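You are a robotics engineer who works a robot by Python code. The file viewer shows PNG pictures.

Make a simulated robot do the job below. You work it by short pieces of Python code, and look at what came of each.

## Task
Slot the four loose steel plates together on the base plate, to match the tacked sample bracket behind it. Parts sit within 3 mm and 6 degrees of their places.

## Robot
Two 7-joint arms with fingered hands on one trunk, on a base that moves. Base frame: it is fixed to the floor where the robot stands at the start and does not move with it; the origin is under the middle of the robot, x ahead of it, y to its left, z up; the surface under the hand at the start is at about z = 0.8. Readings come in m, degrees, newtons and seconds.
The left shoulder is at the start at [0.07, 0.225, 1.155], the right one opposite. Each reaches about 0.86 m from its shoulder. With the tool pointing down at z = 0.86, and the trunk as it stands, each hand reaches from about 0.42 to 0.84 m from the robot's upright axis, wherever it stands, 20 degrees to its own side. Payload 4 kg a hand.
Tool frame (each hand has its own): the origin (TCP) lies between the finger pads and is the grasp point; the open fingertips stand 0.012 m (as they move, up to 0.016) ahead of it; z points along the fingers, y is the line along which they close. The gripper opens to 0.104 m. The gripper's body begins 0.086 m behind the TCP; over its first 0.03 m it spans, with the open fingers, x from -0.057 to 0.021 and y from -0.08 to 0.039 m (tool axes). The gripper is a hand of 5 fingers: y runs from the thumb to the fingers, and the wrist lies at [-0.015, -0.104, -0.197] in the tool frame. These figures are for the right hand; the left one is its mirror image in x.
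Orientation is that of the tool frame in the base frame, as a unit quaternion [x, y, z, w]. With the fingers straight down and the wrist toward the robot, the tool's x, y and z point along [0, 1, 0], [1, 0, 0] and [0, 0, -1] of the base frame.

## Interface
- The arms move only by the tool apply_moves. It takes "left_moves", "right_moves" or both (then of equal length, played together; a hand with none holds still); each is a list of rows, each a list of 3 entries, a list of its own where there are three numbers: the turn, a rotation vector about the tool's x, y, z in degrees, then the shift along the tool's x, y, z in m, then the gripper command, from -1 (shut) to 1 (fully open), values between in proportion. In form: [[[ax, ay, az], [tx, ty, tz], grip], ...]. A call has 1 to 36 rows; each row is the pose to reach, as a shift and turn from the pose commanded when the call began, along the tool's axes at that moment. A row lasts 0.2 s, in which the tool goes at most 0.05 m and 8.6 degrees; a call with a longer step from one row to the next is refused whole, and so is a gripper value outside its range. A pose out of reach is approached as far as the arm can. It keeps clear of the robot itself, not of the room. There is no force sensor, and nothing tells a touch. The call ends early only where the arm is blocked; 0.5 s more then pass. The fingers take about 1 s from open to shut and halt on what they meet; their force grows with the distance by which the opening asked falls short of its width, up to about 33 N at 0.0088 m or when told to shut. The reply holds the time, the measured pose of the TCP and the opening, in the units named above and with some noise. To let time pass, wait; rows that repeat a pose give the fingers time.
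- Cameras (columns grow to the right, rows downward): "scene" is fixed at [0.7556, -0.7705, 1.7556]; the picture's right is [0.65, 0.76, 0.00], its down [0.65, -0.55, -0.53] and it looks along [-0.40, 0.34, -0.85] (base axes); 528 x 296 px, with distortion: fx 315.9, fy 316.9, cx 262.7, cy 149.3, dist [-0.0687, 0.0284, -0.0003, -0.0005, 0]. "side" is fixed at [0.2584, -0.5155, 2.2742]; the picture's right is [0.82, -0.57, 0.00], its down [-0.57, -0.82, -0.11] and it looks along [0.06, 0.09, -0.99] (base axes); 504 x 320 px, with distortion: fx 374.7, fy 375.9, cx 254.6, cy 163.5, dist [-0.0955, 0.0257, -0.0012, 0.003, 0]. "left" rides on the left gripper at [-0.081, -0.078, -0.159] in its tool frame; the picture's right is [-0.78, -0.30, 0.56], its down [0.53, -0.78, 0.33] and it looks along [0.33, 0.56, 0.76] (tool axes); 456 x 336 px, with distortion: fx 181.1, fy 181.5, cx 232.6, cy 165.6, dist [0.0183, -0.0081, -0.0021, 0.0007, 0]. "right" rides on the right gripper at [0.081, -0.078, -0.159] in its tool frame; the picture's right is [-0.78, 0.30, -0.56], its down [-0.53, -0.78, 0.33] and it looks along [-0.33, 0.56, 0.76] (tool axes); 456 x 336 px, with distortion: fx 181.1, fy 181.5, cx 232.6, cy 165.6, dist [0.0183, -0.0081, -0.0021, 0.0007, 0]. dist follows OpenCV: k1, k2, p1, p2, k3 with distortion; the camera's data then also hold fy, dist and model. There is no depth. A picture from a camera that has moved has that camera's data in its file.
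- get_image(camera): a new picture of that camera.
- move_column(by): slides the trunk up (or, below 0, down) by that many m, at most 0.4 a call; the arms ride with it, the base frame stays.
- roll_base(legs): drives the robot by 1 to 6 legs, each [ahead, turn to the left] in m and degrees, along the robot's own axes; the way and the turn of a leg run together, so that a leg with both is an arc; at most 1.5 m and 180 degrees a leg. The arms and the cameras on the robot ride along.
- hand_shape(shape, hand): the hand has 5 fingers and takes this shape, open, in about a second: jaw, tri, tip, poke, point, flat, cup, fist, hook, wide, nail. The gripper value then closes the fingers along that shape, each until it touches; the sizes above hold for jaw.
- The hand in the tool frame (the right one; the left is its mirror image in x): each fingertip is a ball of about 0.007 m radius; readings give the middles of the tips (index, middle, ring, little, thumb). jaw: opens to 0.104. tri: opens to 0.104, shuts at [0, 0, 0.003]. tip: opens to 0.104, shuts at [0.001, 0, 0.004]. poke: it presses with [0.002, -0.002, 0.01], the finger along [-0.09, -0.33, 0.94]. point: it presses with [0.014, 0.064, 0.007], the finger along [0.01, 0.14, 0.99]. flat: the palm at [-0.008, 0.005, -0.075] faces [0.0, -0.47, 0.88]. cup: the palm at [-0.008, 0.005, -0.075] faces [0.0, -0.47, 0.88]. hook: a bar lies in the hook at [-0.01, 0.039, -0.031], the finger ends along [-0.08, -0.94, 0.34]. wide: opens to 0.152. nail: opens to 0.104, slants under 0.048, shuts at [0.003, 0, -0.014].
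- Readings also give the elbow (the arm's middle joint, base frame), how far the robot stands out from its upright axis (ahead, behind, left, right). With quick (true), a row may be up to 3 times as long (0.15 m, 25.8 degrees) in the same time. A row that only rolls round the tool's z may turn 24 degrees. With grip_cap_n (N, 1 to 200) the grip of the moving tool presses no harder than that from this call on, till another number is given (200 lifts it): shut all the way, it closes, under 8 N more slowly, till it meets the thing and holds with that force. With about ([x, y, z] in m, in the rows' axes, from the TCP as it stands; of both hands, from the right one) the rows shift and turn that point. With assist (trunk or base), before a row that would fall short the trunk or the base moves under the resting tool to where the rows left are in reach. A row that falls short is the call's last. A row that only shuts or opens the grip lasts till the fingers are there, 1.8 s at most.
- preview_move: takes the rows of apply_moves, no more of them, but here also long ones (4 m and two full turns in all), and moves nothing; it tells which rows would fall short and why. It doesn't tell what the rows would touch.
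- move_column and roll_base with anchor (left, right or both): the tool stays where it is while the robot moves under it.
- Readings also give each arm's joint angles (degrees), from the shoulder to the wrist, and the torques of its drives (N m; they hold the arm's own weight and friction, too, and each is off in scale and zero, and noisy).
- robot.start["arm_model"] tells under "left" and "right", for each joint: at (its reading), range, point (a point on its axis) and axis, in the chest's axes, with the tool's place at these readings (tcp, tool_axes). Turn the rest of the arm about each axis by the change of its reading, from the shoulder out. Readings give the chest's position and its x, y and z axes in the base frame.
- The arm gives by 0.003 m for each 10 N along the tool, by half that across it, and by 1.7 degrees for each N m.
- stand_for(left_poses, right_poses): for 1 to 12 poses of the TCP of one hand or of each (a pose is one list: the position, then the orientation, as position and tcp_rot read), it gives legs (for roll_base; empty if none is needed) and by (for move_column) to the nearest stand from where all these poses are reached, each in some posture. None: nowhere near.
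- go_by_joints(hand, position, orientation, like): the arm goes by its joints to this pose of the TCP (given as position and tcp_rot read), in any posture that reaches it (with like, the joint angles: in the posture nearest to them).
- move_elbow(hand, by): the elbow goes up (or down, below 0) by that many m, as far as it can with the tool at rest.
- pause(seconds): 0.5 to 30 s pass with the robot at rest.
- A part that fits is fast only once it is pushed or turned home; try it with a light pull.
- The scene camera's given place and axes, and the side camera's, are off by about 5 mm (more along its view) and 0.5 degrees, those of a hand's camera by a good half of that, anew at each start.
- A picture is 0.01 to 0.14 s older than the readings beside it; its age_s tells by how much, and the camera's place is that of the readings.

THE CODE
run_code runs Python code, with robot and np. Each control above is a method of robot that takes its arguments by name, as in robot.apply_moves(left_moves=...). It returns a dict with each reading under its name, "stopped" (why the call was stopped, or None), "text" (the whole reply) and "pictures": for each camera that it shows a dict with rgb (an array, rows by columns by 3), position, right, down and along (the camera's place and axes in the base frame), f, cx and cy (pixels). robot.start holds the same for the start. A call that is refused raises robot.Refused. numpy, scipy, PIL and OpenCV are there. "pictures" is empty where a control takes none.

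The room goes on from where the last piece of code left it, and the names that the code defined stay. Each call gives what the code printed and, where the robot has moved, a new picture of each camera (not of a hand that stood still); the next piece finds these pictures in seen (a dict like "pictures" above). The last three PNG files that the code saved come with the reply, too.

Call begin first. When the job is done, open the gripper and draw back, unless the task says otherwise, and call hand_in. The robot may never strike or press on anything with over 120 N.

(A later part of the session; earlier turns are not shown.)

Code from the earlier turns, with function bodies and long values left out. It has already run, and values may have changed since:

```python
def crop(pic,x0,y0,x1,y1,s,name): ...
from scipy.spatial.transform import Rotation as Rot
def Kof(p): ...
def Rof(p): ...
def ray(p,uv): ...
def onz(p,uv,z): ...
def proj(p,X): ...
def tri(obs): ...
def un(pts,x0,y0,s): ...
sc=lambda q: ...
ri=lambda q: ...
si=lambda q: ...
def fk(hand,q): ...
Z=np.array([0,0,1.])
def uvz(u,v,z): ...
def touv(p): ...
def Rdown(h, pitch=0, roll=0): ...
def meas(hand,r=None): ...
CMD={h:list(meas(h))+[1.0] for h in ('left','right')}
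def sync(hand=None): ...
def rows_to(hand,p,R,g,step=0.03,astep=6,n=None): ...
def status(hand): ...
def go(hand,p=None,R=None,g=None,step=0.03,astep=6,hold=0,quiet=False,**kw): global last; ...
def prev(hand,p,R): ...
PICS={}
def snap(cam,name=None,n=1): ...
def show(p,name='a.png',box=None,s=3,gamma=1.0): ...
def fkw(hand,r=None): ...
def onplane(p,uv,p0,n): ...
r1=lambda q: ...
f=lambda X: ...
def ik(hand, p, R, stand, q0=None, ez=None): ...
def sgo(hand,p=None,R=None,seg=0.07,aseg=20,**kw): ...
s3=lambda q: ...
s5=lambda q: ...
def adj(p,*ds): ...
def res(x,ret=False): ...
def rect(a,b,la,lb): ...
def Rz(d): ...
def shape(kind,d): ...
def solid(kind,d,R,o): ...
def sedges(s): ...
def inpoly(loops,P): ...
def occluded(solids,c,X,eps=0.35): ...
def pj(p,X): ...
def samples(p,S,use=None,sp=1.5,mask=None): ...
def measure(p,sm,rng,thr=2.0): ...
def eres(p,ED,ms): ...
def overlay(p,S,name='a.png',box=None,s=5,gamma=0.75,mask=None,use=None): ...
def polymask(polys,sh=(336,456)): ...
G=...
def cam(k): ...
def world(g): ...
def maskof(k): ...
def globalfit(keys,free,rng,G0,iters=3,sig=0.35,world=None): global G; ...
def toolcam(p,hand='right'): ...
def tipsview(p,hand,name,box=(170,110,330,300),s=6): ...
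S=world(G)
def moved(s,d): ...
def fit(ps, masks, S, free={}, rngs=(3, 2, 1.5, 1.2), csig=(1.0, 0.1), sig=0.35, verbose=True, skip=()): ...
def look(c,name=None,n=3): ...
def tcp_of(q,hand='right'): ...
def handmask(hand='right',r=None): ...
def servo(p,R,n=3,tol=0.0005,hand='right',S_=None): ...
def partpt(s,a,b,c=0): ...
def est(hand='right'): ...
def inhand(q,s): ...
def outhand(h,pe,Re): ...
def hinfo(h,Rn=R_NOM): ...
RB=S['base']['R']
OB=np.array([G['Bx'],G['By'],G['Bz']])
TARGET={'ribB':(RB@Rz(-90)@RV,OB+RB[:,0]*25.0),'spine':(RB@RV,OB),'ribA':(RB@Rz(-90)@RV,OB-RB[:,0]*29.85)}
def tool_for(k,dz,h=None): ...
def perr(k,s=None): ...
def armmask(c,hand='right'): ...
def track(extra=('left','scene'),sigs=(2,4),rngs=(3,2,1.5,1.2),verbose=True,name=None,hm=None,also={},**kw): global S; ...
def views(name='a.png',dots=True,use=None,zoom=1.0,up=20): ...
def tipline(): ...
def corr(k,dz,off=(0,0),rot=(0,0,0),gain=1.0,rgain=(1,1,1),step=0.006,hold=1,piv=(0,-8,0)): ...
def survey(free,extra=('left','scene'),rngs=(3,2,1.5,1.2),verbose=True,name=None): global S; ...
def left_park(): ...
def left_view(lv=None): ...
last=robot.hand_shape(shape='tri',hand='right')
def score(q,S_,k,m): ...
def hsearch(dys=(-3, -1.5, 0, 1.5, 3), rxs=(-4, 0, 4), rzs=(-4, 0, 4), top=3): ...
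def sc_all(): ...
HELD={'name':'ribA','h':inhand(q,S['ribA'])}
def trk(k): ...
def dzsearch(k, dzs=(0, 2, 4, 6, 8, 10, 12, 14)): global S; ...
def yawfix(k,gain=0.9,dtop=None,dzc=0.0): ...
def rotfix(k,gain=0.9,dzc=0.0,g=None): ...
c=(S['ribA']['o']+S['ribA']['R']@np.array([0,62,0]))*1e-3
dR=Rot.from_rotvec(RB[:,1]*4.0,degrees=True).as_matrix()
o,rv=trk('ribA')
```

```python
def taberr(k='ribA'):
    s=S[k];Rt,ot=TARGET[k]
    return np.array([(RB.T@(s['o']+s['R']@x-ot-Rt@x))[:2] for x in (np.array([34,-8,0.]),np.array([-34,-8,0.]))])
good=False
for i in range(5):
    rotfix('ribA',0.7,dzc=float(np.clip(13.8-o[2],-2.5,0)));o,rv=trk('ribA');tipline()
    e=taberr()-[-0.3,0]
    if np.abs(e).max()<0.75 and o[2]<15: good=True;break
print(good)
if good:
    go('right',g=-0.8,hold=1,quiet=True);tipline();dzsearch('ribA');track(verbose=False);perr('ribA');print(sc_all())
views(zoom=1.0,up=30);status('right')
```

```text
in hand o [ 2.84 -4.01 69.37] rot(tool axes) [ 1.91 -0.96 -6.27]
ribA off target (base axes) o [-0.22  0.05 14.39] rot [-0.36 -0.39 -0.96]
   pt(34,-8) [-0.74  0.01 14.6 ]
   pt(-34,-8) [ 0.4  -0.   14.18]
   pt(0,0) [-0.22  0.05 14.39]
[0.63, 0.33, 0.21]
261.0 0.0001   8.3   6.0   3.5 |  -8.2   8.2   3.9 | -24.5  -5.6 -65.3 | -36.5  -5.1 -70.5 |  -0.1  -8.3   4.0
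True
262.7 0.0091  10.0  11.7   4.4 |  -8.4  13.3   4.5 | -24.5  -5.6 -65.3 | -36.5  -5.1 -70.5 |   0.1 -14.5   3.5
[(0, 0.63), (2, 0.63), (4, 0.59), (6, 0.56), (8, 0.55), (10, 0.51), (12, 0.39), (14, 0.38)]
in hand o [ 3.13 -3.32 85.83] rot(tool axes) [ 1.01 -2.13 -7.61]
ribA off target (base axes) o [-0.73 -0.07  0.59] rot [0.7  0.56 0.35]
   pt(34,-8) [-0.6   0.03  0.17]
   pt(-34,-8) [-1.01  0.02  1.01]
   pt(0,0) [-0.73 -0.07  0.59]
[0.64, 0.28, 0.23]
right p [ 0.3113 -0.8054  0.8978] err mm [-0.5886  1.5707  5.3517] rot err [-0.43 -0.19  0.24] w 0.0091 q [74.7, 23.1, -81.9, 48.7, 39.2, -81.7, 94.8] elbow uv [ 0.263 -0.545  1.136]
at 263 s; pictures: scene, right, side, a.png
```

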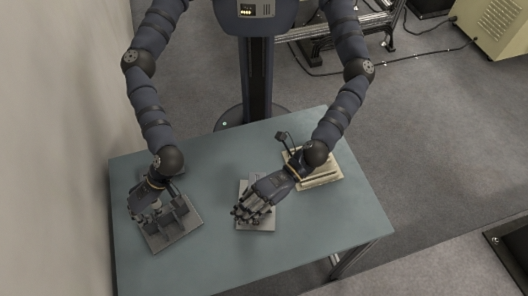

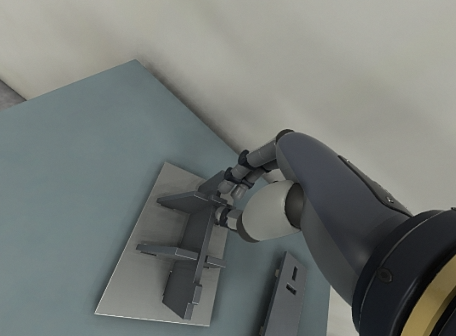

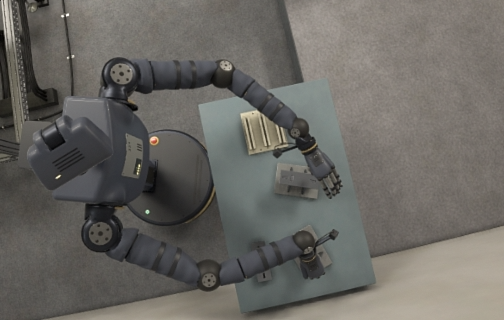

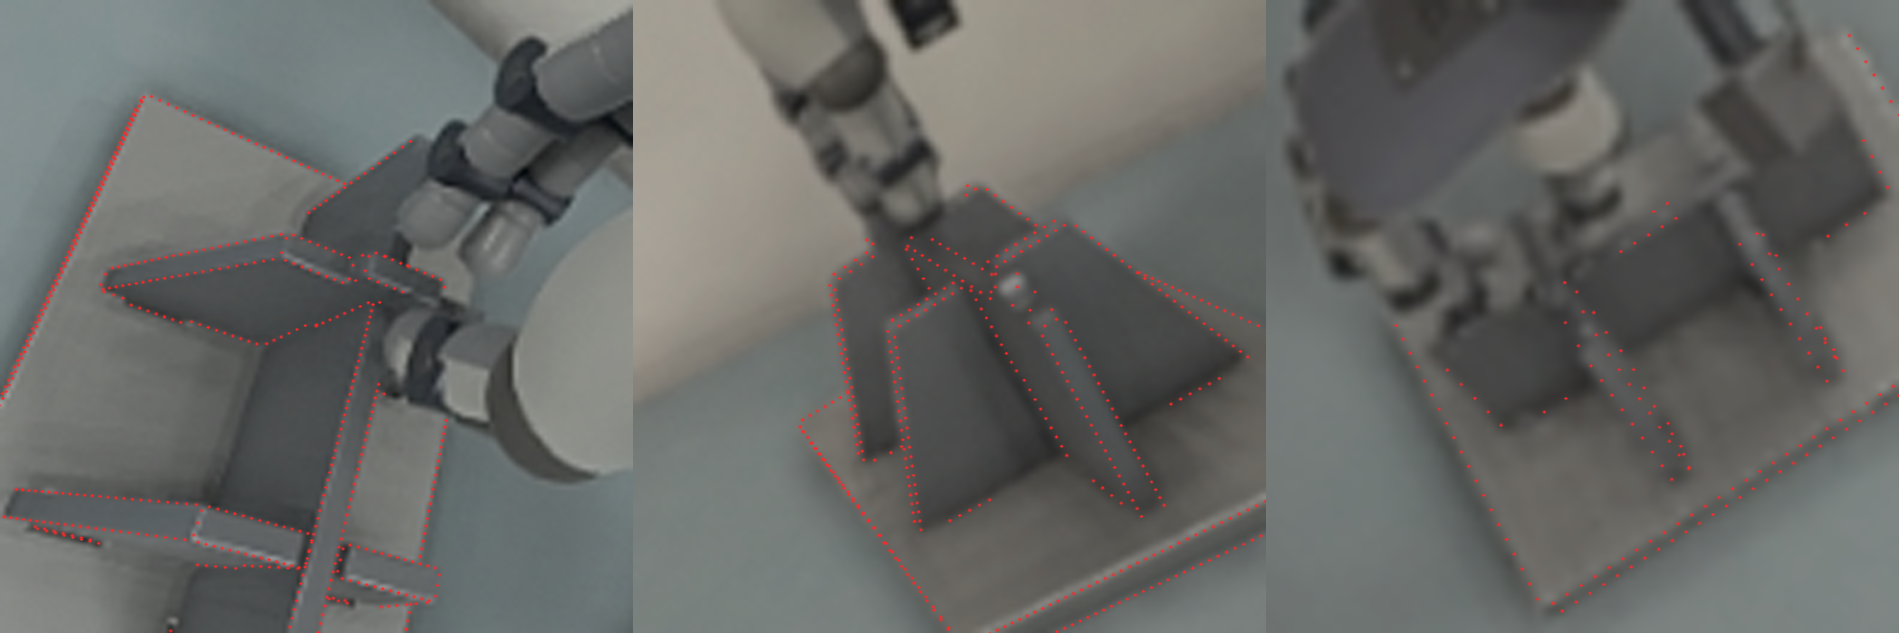

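```python
go('right',CMD['right'][0]+[0,0,0.05],step=0.01,quiet=True)
S['ribA']['piv']=np.zeros(3)
fr={'ribA':(1.5,2),'ribB':(1,2),'spine':(1,2)}
survey(fr,name='r21',verbose=False);[perr(k) for k in fr];views('a.png',up=30,zoom=1.0)
sgo('right',np.array([0.27,-0.80,0.95]),Rdown(-35,10),seg=0.1)
survey(fr,name='r22',verbose=False);[perr(k) for k in fr];views('b.png',up=30,zoom=1.0)
show(PICS['r22'],'c.png',(90,110,260,280),7,0.75)
```

```text
ribA off target (base axes) o [-0.63 -0.05  0.42] rot [0.55 0.47 0.23]
   pt(34,-8) [-0.56  0.03  0.09]
   pt(-34,-8) [-0.84  0.02  0.75]
   pt(0,0) [-0.63 -0.05  0.42]
ribB off target (base axes) o [-0.14 -0.02 -0.66] rot [0.21 0.08 0.  ]
   pt(34,-8) [-0.15  0.01 -0.78]
   pt(-34,-8) [-0.16  0.   -0.54]
   pt(0,70) [-0.04 -0.28 -0.66]
spine off target (base axes) o [-0.23  0.16 -0.22] rot [ 0.13 -0.73 -0.35]
   pt(52,-8) [-0.14 -0.14  0.44]
   pt(-53.6,-8) [-0.13  0.51 -0.9 ]
   pt(25,0) [-0.24  0.01  0.09]
right p [ 0.2691 -0.7988  0.9538] err mm [-0.9  1.2  3.8] rot err [-0.44 -0.33  0.02] w 0.0103 q [76.2, 55.1, -84.4, 83.6, 55.3, -42.2, 38.2] elbow uv [ 0.127 -0.659  1.165]
ribA off target (base axes) o [-0.92 -0.11 -0.71] rot [ 0.06  0.39 -0.04]
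   pt(34,-8) [-1.   -0.1  -0.75]
   pt(-34,-8) [-0.95 -0.1  -0.67]
   pt(0,0) [-0.92 -0.11 -0.71]
ribB off target (base axes) o [-0.19  0.07 -0.92] rot [ 0.13 -0.2  -0.11]
   pt(34,-8) [-0.22  0.09 -1.  ]
   pt(-34,-8) [-0.09  0.09 -0.85]
   pt(0,70) [-0.44 -0.09 -0.92]
spine off target (base axes) o [-0.45 -0.18 -0.88] rot [-0.12  0.27 -0.36]
   pt(52,-8) [-0.49 -0.53 -1.13]
   pt(-53.6,-8) [-0.48  0.14 -0.63]
   pt(25,0) [-0.45 -0.34 -1.  ]
at 269 s; pictures: scene, right, side, a.png, b.png, c.png
```

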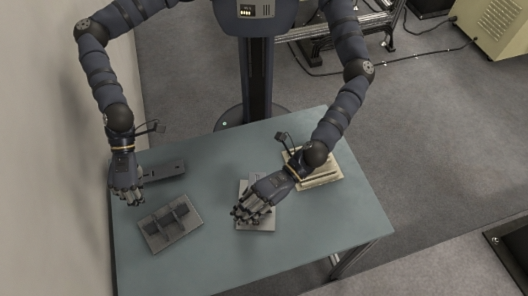

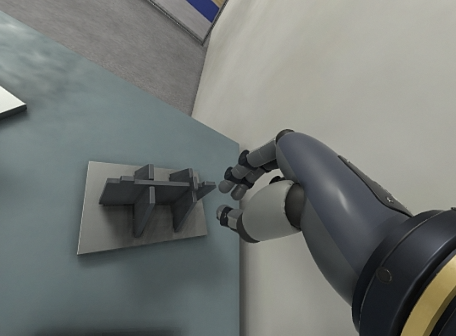

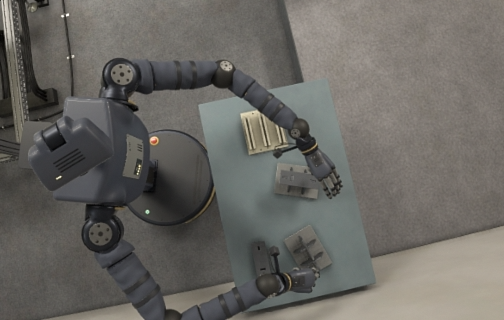

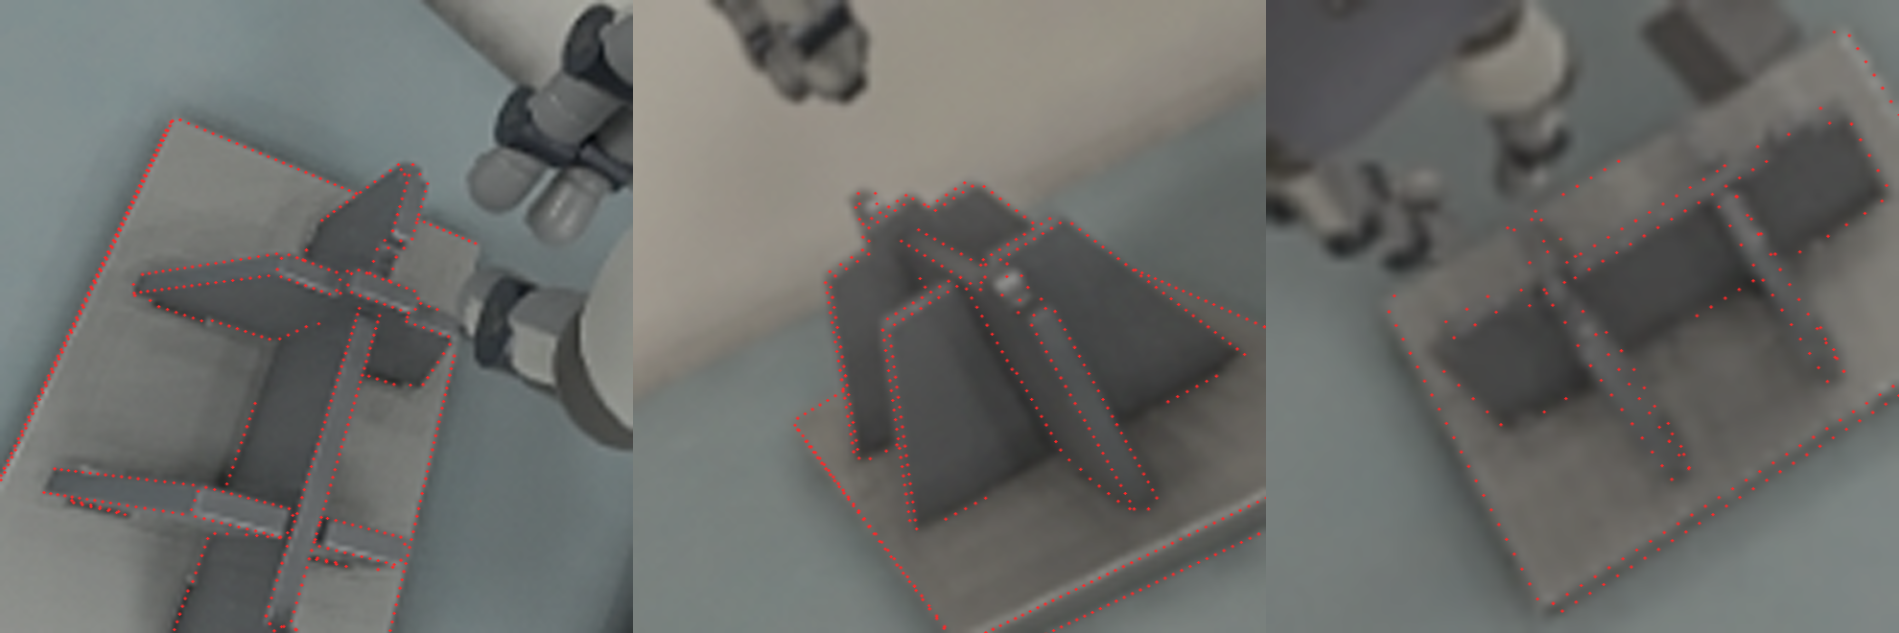

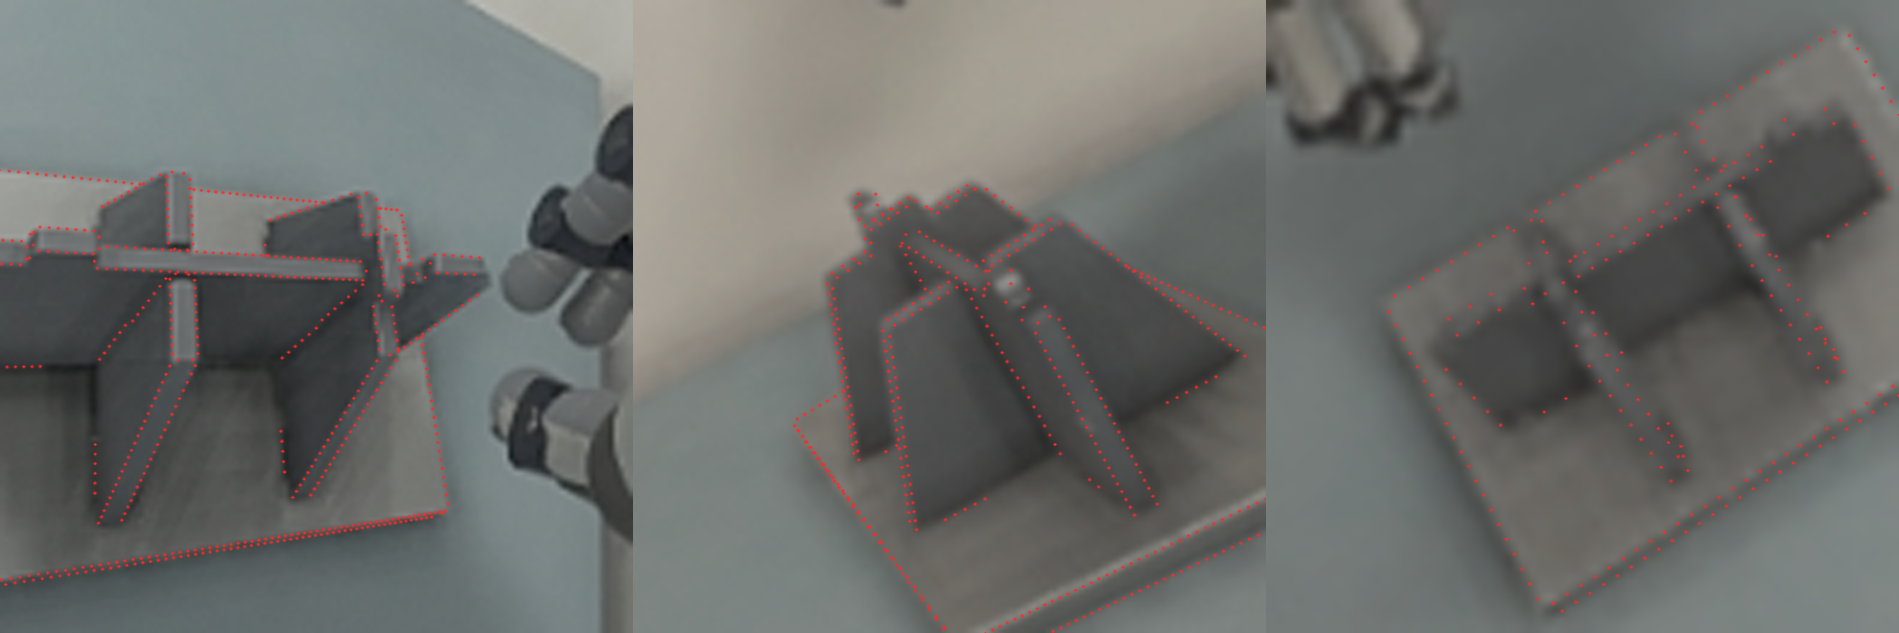

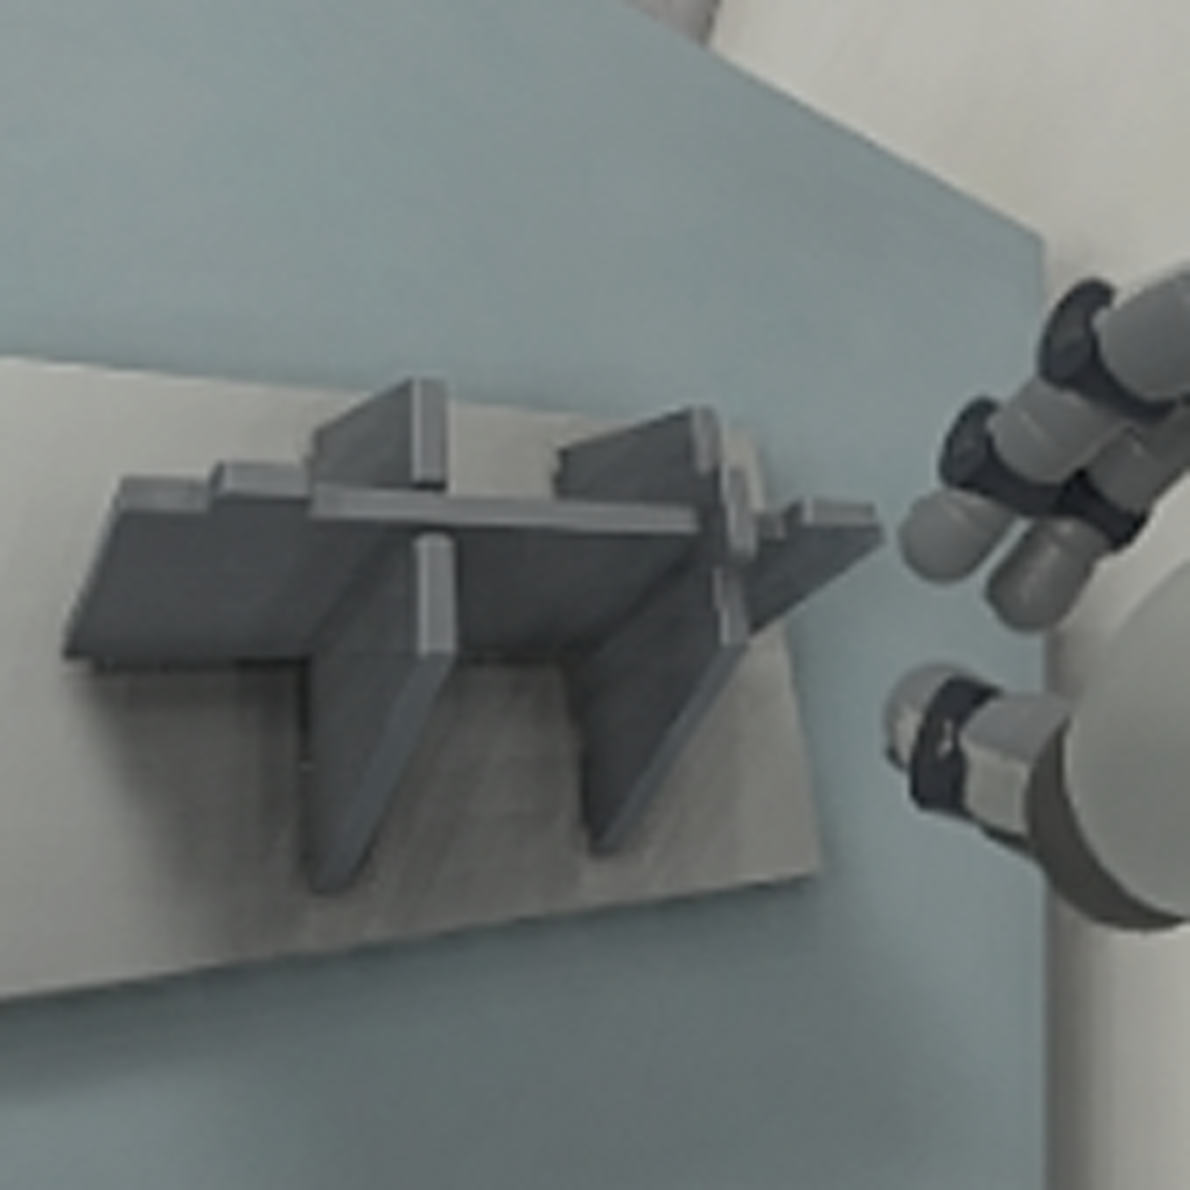

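```python
Rg=Rdown(G['Tyaw']-90);pg=np.array([G['Tx'],G['Ty'],G['Tz']])*1e-3
ch=last['chest position'];stand=(ch[0],ch[1],-39.1,ch[2])
for pz in (0,0.12):
  for ez in (0.92,0.96,1.0,1.04,1.08):
    qq,e,el=ik('right',pg+Z*pz,Rg,stand,last['right_joint angles'],ez);print(pz,qq.round(0),round(e,2),el.round(3))
overlay(cam('r21'),S,'a.png',(200,220,330,336),8,use=['top'],mask=handmask())
show(PICS['r7'],'b.png',(200,220,330,336),8,0.6)
```

```text
0 [ 11.  22.   6.  99.  33. -76. -16.] 0.0 [ 0.04  -0.502  0.92 ]
0 [ 11.  37.  -8.  99.  41. -67.  -3.] 0.0 [ 0.015 -0.568  0.96 ]
0 [ 15.  48. -20.  99.  46. -59.   6.] 0.0 [ 0.009 -0.609  1.   ]
0 [ 21.  56. -34.  99.  49. -52.  14.] 0.0 [ 0.012 -0.639  1.04 ]
0 [ 32.  62. -51.  99.  51. -45.  22.] 0.0 [ 0.021 -0.659  1.08 ]
0.12 [  25.   10.   19.  109.   22. -103.  -25.] 0.0 [ 0.133 -0.459  0.93 ]
0.12 [ 21.  32.   3. 109.  40. -91.  -5.] 0.0 [ 0.067 -0.557  0.96 ]
0.12 [ 21.  44.  -7. 109.  48. -82.   5.] 0.0 [ 0.041 -0.606  1.   ]
0.12 [ 24.  53. -17. 109.  54. -74.  11.] 0.0 [ 0.027 -0.637  1.04 ]
0.12 [ 30.  61. -29. 109.  58. -67.  17.] 0.0 [ 0.02  -0.659  1.08 ]
at 269 s; pictures: a.png, b.png
```

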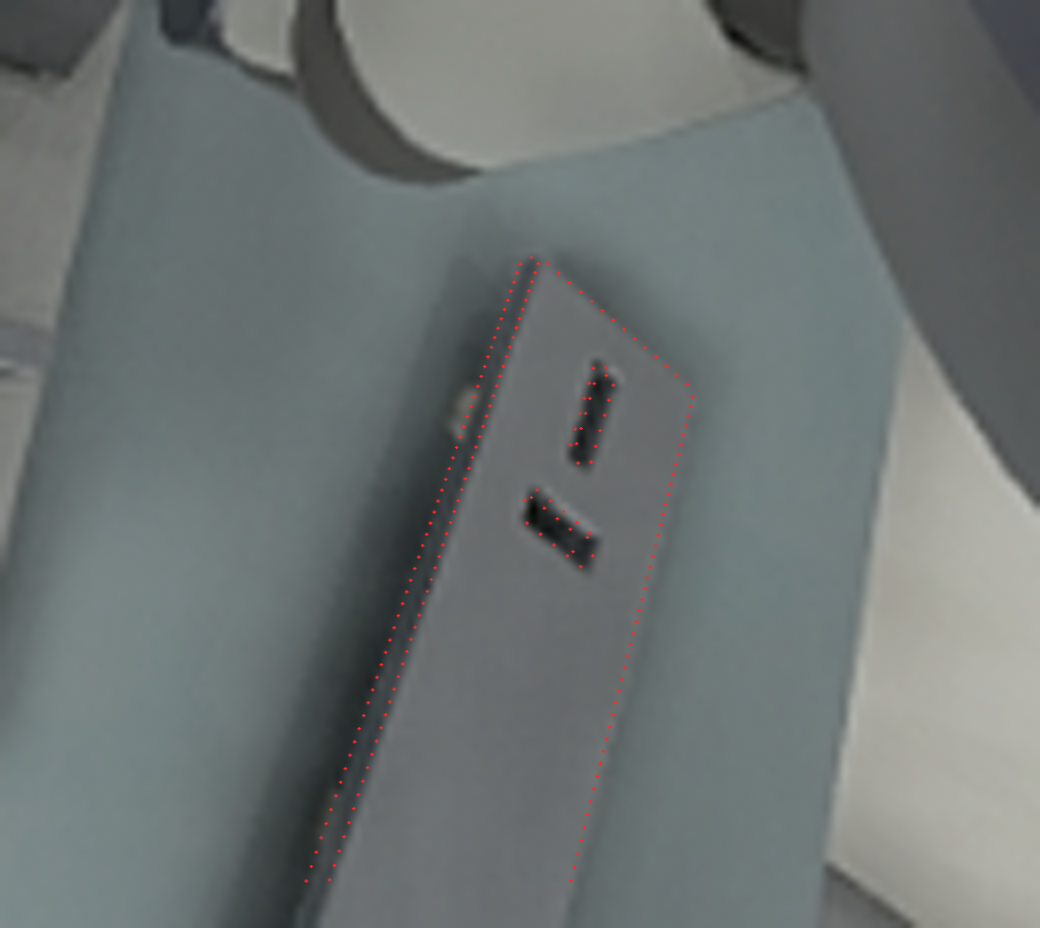

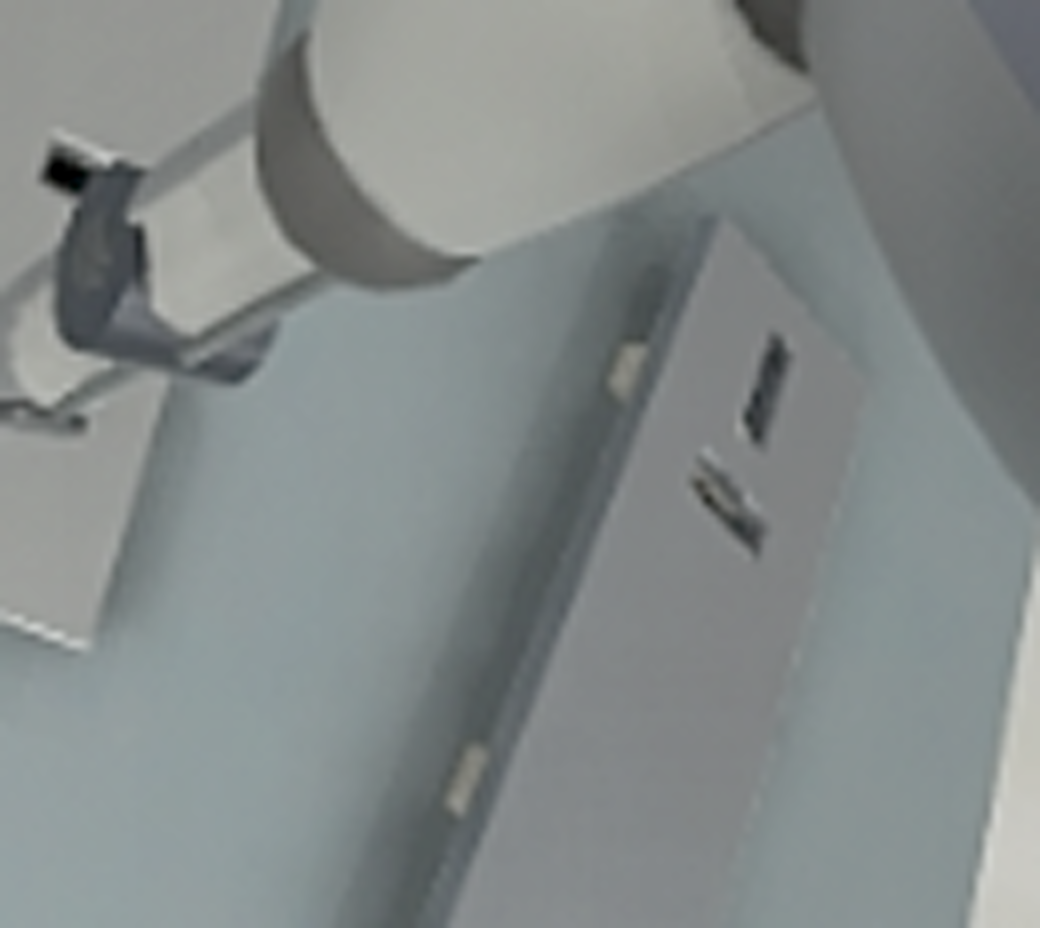

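```python
last=robot.move_elbow(hand='right',by=-0.12);status('right')
go('right',g=0.03,quiet=True,grip_cap_n=20);tipline()
go('right',g=0.45,quiet=True);tipline()
ok=sgo('right',pg+[0,0,0.12],Rg,seg=0.06)
if ok: ok=sgo('right',pg+[0,0,0.04],Rg,seg=0.05)
S['top']['piv']=np.zeros(3)
HELD={'name':'top'}
survey({'top':(1,1,0.5,0.2,0.2,1)},name='r23');views(up=0,zoom=0.8)
```

```text
right p [ 0.2693 -0.7987  0.9534] err mm [-0.7  1.3  3.4] rot err [-0.22 -0.23 -0.13] w 0.0103 q [45.2, 42.1, -31.8, 83.5, 41.3, -61.4, 16.8] elbow uv [ 0.129 -0.616  1.046]
271.2 0.0525   9.0  34.3   4.3 |  -8.1  34.1   3.9 | -25.4  -7.1 -54.9 | -36.2  -7.3 -61.6 |  -0.3 -35.0   2.9
272.0 0.0758   9.0  44.2   4.6 |  -7.8  44.4   4.2 | -25.4  -7.1 -54.9 | -36.2  -7.3 -61.6 |  -0.5 -46.0   2.9
right p [ 0.1526 -0.7     0.9452] err mm [-0.1483  2.7561  4.4443] rot err [-0.1  -0.06 -0.32] w 0.0759 q [28.7, 61.1, -26.2, 110.0, 57.3, -67.8, 17.2] elbow uv [ 0.021 -0.66   1.076]
right p [ 0.1515 -0.7032  0.8617] err mm [-1.2483 -0.4439  0.9443] rot err [ 0.06 -0.1  -0.22] w 0.0759 q [21.7, 57.7, -28.9, 104.0, 51.4, -57.7, 14.9] elbow uv [ 0.012 -0.647  1.048]
res {'base:le': (243, 0.17), 'base:ri': (161, 0.18), 'base:sc': (163, 0.17), 'rack:sc': (61, 0.26), 'ribA:le': (71, 0.37), 'ribA:ri': (94, 0.17), 'ribA:sc': (30, 0.14), 'ribB:le': (115, 0.3), 'ribB:ri': (104, 0.12), 'ribB:sc': (31, 0.4), 'sA:le': (50, 0.32), 'sA:ri': (9, 0.72), 'sA:sc': (2, 0.14), 'sB:le': (57, 0.27), 'sB:ri': (8, 0.25), 'sB:sc': (6, 0.5), 'sbase:le': (25, 0.15), 'sbase:ri': (164, 0.3), 'sbase:sc': (84, 0.18), 'spine:le': (99, 0.2), 'spine:ri': (199, 0.24), 'spine:sc': (54, 0.16), 'sspine:le': (88, 0.33), 'sspine:sc': (6, 0.59), 'stop:le': (348, 0.35), 'stop:sc': (24, 0.39), 'top:ri': (217, 0.12), 'top:sc': (83, 0.24)}
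  top moved [ 0.43  0.37  0.22 -0.   -0.01  0.04] sd [0.35 0.34 0.39 0.2  0.2  0.38]
  right cam [ 0.08 -0.21  0.75  0.02 -0.01  0.06] sd [0.42 0.35 0.32 0.07 0.07 0.05]
  left cam [-0.13 -0.17 -0.07 -0.04  0.01 -0.01] sd [0.24 0.24 0.2  0.05 0.05 0.05]
at 276 s; pictures: scene, right, side, a.png
```

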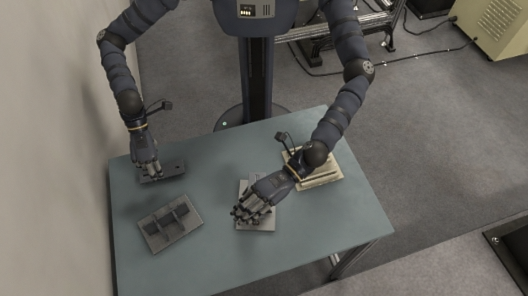

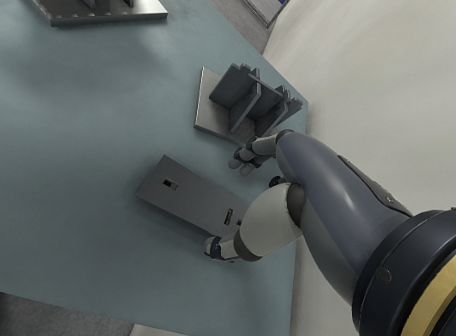

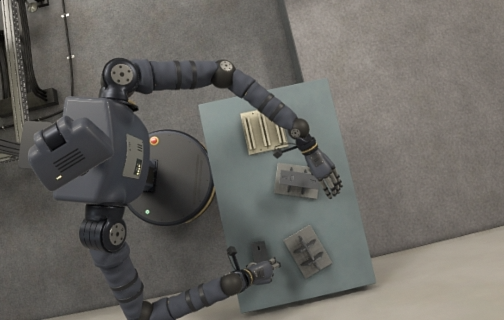

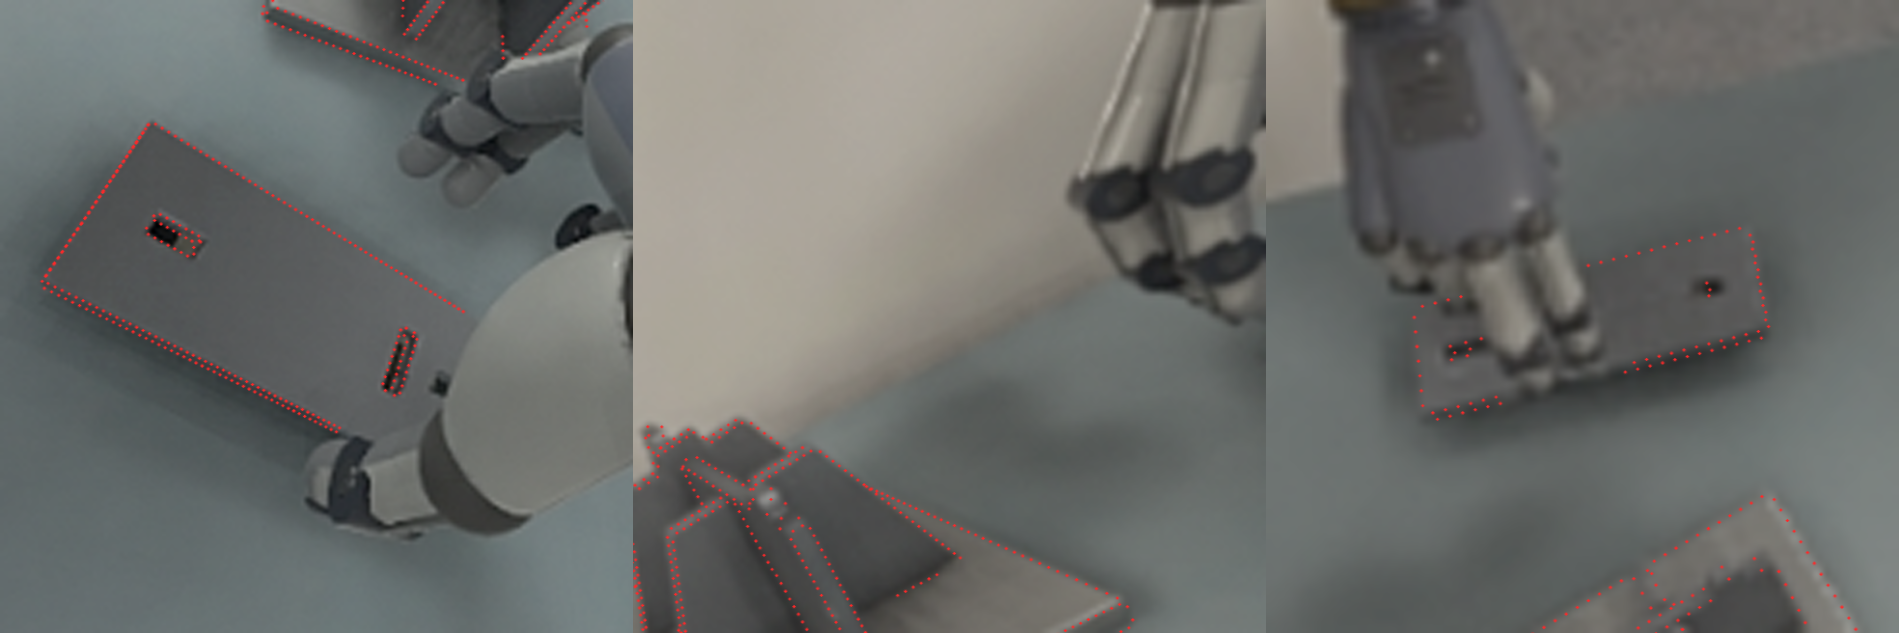

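```python
Rg=Rdown(G['Tyaw']-90,1.0);pg=np.r_[S['top']['o'][:2]*1e-3,0.8196]
go('right',pg+[0,0,0.012],Rg,step=0.01,quiet=True)
go('right',pg,Rg,step=0.006,hold=1)
q=servo(pg,Rg,n=4,tol=0.0007);tipline()
go('right',g=0.2,hold=1,quiet=True);tipline()
go('right',g=-1,hold=2,grip_cap_n=15);tipline()
HELD={'name':'top','h':inhand(q,S['top']),'Rn':np.diag([1,-1,-1.])};hinfo(HELD['h'],HELD['Rn'])
track(extra=('scene',));views('a.png',zoom=0.9,up=0)
p0=CMD['right'][0].copy()
go('right',p0+[0,0,0.008],step=0.003);tipline()
track(extra=('scene',));views('b.png',zoom=0.9,up=0);print(sc_all())
```

```text
right p [ 0.153  -0.7015  0.8208] err mm [-0.1752  0.8887  1.2   ] rot err [-0.24 -0.19 -0.32] w 0.0759 q [18.2, 55.3, -30.2, 100.8, 47.3, -51.6, 14.3] elbow uv [ 0.008 -0.634  1.033]
servo err [-0.48 -0.45 -1.55] [0.24 0.03 0.26]
servo err [ 0.3  -0.96 -0.06] [ 0.26  0.04 -0.26]
servo err [0.07 0.23 0.21] [-0.25  0.01  0.07]
279.9 0.0759   9.0  44.2   4.6 |  -8.5  44.8   4.1 | -25.4  -7.1 -54.9 | -36.2  -7.3 -61.6 |  -0.5 -46.0   2.9
281.2 0.0636   8.8  37.5   4.3 |  -7.9  37.7   3.7 | -25.4  -7.1 -54.9 | -36.2  -7.3 -61.6 |   0.5 -40.8   3.2
right p [ 0.1525 -0.7036  0.8188] err mm [-0.4929  0.1963  0.8158] rot err [-0.26  0.05 -0.06] w 0.0476 q [18.3, 55.3, -30.3, 100.2, 48.3, -51.4, 13.5] elbow uv [ 0.007 -0.638  1.036]
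283.0 0.0476   7.9  30.2   4.1 |  -9.3  30.1   3.6 | -24.7  -7.1 -63.2 | -36.1  -6.8 -67.8 |   0.0 -32.9   2.9
in hand o [ 0.23 -0.05  1.48] rot(tool axes) [ 0.89 -0.23 -0.12]
res {'base:ri': (189, 0.23), 'base:sc': (163, 0.16), 'ribA:ri': (116, 0.22), 'ribA:sc': (33, 0.16), 'ribB:ri': (123, 0.13), 'ribB:sc': (31, 0.41), 'spine:ri': (227, 0.25), 'spine:sc': (52, 0.14), 'top:ri': (251, 0.12), 'top:sc': (75, 0.34)}
  top moved [-1.49  0.58 -0.39 -0.76 -0.4  -0.59] sd [0.43 0.34 0.81 0.89 0.69 0.29]
  right cam [-0.15 -0.06 -0.01 -0.01  0.03  0.01] sd [0.4  0.4  0.35 0.08 0.08 0.07]
in hand o [ 0.08 -1.64  1.82] rot(tool axes) [ 0.23 -0.75  0.45]
right p [ 0.152  -0.7031  0.8246] err mm [-0.9929  0.6963 -1.3842] rot err [-0.2  -0.04 -0.06] w 0.0473 q [18.6, 55.7, -30.0, 100.9, 48.6, -52.2, 13.8] elbow uv [ 0.008 -0.637  1.036]
284.2 0.0473   7.9  30.2   4.1 |  -9.3  30.1   3.6 | -25.1  -4.7 -65.8 | -37.1  -6.4 -70.6 |   0.6 -33.4   2.5
res {'base:ri': (183, 0.24), 'base:sc': (163, 0.16), 'ribA:ri': (113, 0.23), 'ribA:sc': (33, 0.22), 'ribB:ri': (122, 0.1), 'ribB:sc': (31, 0.4), 'spine:ri': (221, 0.22), 'spine:sc': (53, 0.13), 'top:ri': (207, 0.1), 'top:sc': (75, 0.32)}
  top moved [-0.18  0.1  -0.27 -0.69  0.28 -0.25] sd [0.44 0.37 0.89 1.02 0.75 0.35]
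  right cam [-0.15 -0.09  0.08 -0.01  0.03  0.01] sd [0.4  0.4  0.36 0.08 0.08 0.07]
in hand o [ 0.04 -1.92  2.01] rot(tool axes) [ 0.21 -1.47  0.67]
[0.56, 0.2]
at 284 s; pictures: scene, right, side, a.png, b.png
```

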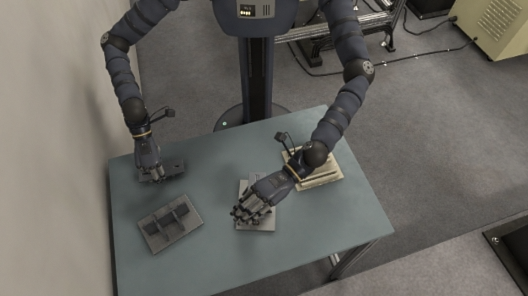

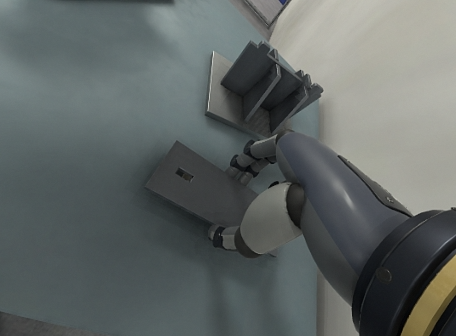

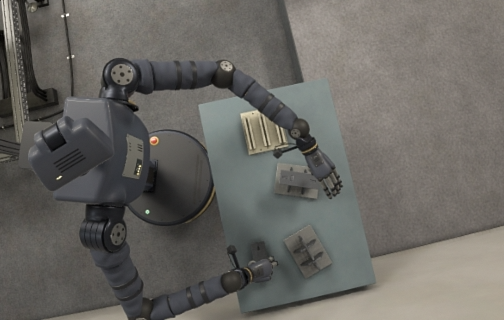

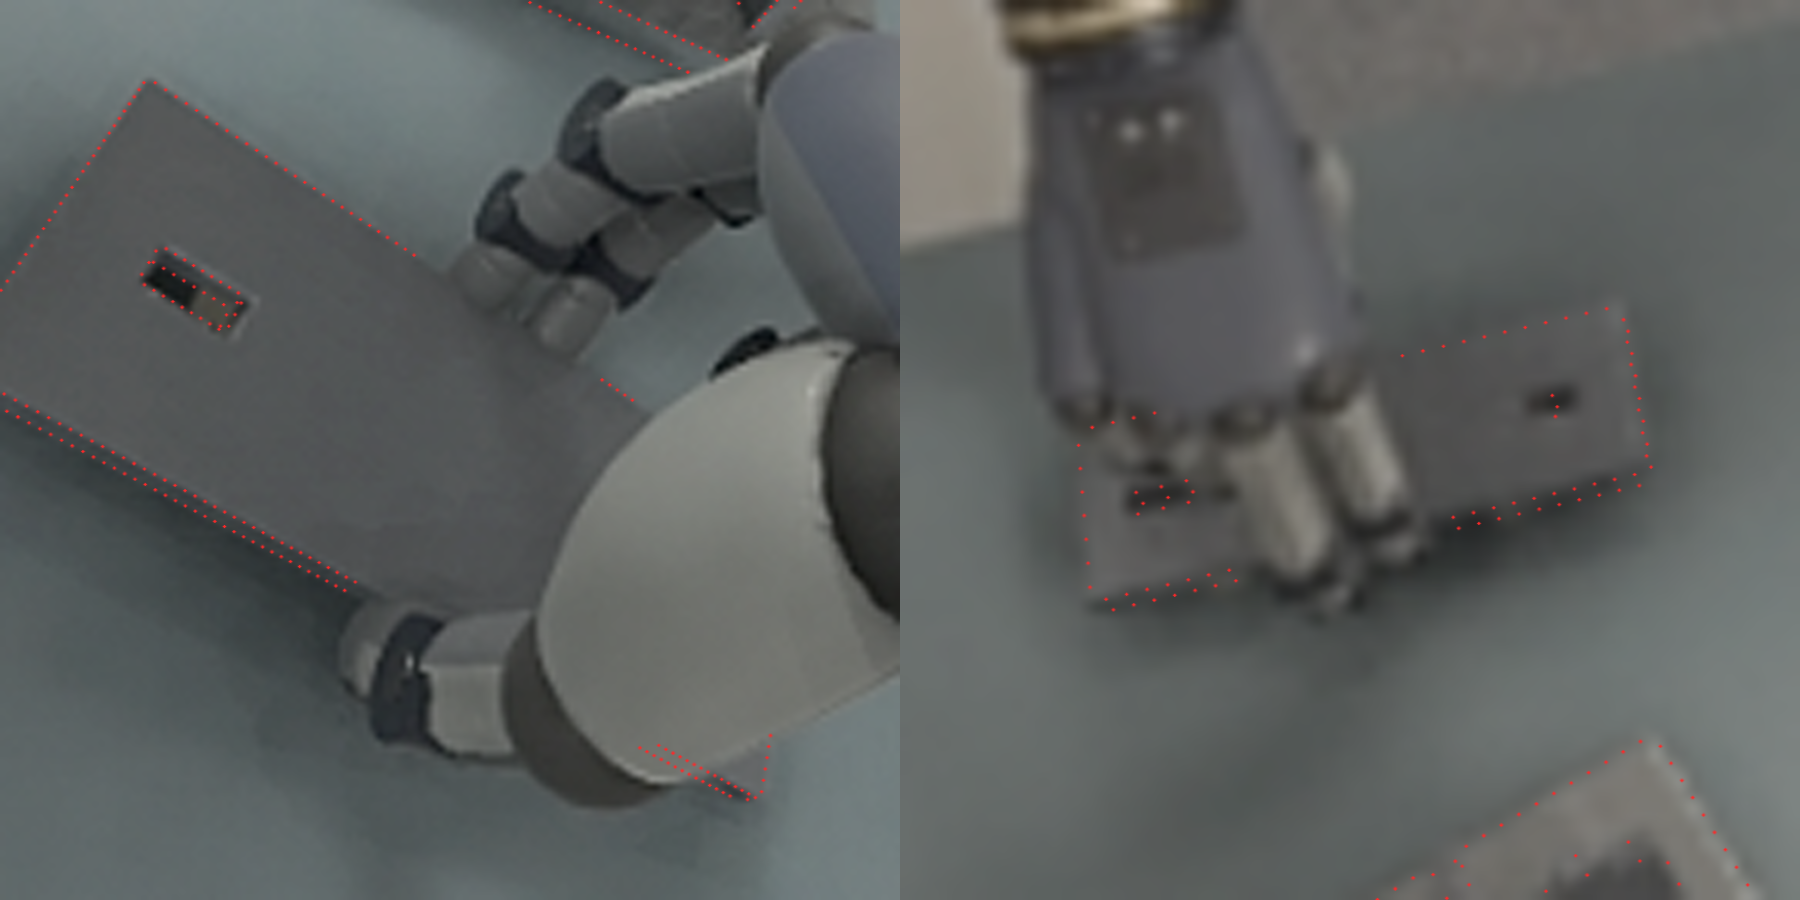

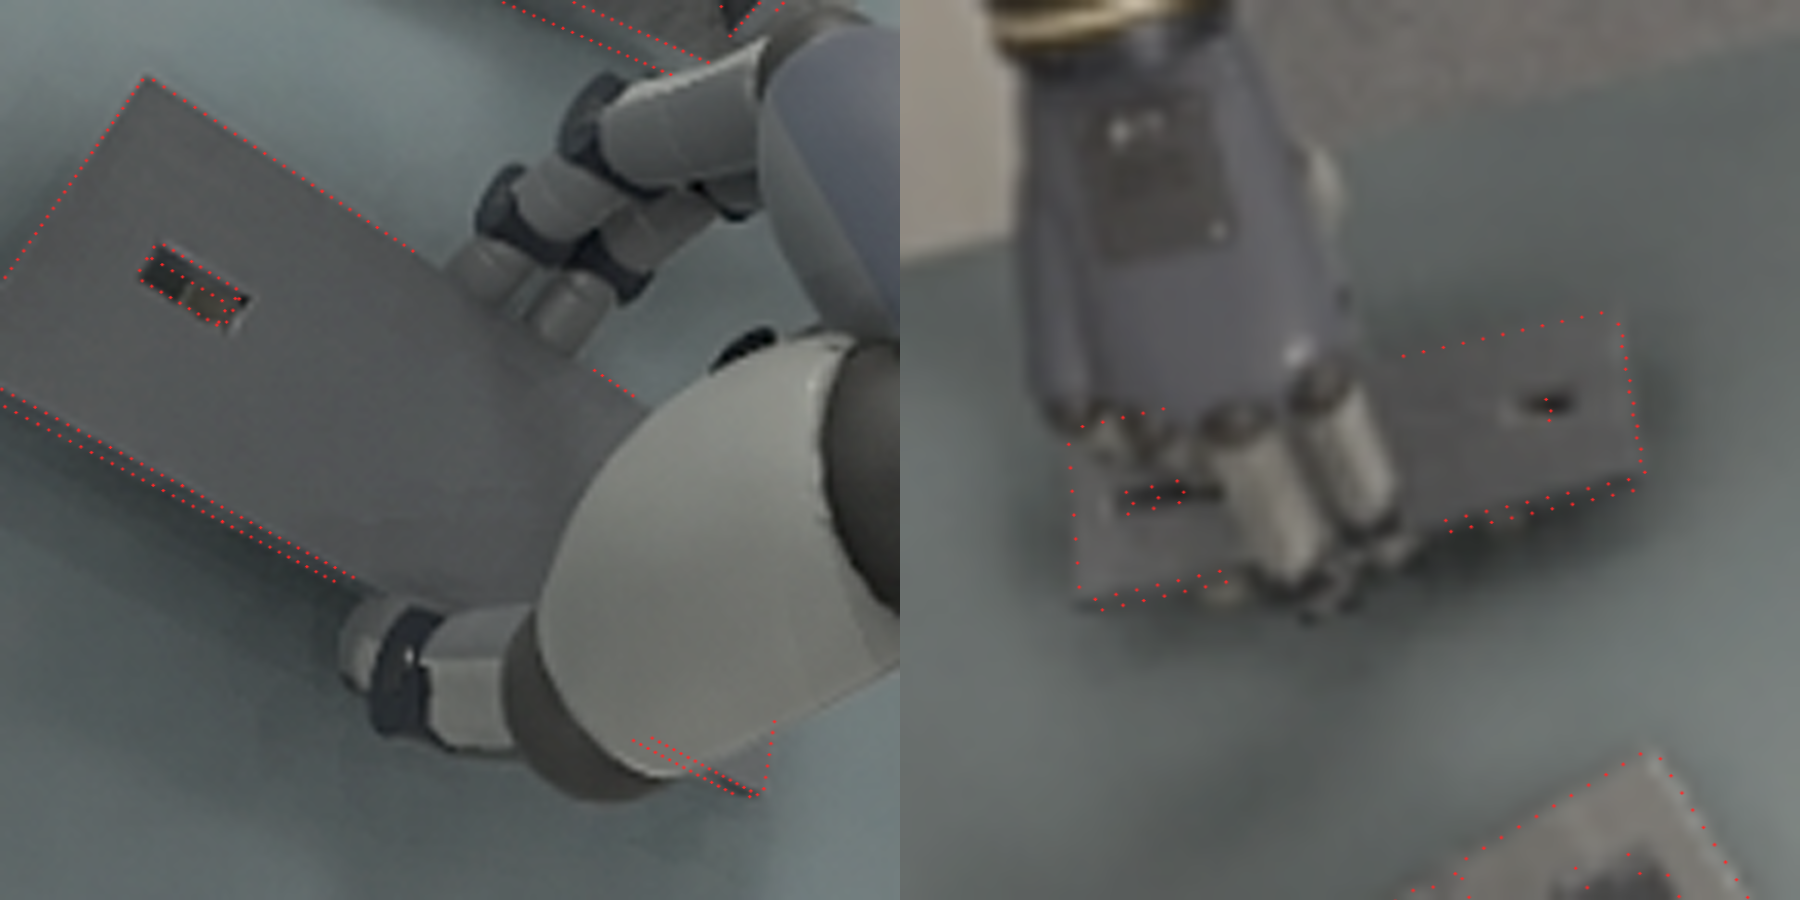

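```python
TARGET['top']=(RB,OB+RB@np.array([-0.5,-0.1,72.3]))
def perr(k,s=None):
    s=s or S[k];Rt,ot=TARGET[k];o=RB.T@(s['o']-ot);rv=RB.T@Rot.from_matrix(s['R']@Rt.T).as_rotvec(degrees=True)
    out='%s off target (base axes) o %s rot %s'%(k,o.round(2),rv.round(2))
    if k=='top':
        for x in ([52,0,-3],[-53.6,0,-3],[-29.8,0,-3]):
            x=np.array(x,float);out+='\n   pt%s %s'%(x,(RB.T@(s['o']+s['R']@x-ot-Rt@x)).round(2))
    print(out);return o,rv
p,R=tool_for('top',32)
go('right',np.r_[CMD['right'][0][:2],p[2]],step=0.018,quiet=True);tipline();print(touv(last['right_elbow']))
ok=sgo('right',p,R,seg=0.1,step=0.02,astep=3);tipline()
o,rv=trk('top');views(zoom=0.8,up=-15)
```

```text
285.8 0.0467   7.9  30.2   4.1 |  -9.3  30.1   3.6 | -24.1  -3.9 -64.3 | -37.1  -6.4 -70.6 |  -1.2 -34.6   3.3
[ 0.0119 -0.6599  1.0679]
right p [ 0.3211 -0.7759  0.9184] err mm [-1.6563  0.5272  1.2964] rot err [-0.33 -0.2  -0.02] w 0.0468 q [58.9, 30.0, -36.6, 53.5, 65.5, -66.8, -29.8] elbow uv [ 0.212 -0.574  1.074]
288.7 0.0468   8.7  30.7   4.2 |  -8.0  29.5   4.2 | -24.1  -3.9 -64.3 | -37.1  -6.4 -70.6 |  -1.2 -34.6   3.3
in hand o [-0.22 -1.97  2.04] rot(tool axes) [ 0.92 -1.08 -1.05]
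top off target (base axes) o [ 0.47  1.82 32.37] rot [ 0.5  -0.13  1.86]
   pt[52.  0. -3.] [ 0.45  3.53 32.49]
   pt[-53.6   0.   -3. ] [ 0.51  0.11 32.24]
   pt[-29.8   0.   -3. ] [ 0.49  0.88 32.3 ]
[0.67, 0.51, 0.33]
at 289 s; pictures: scene, right, side, a.png
```

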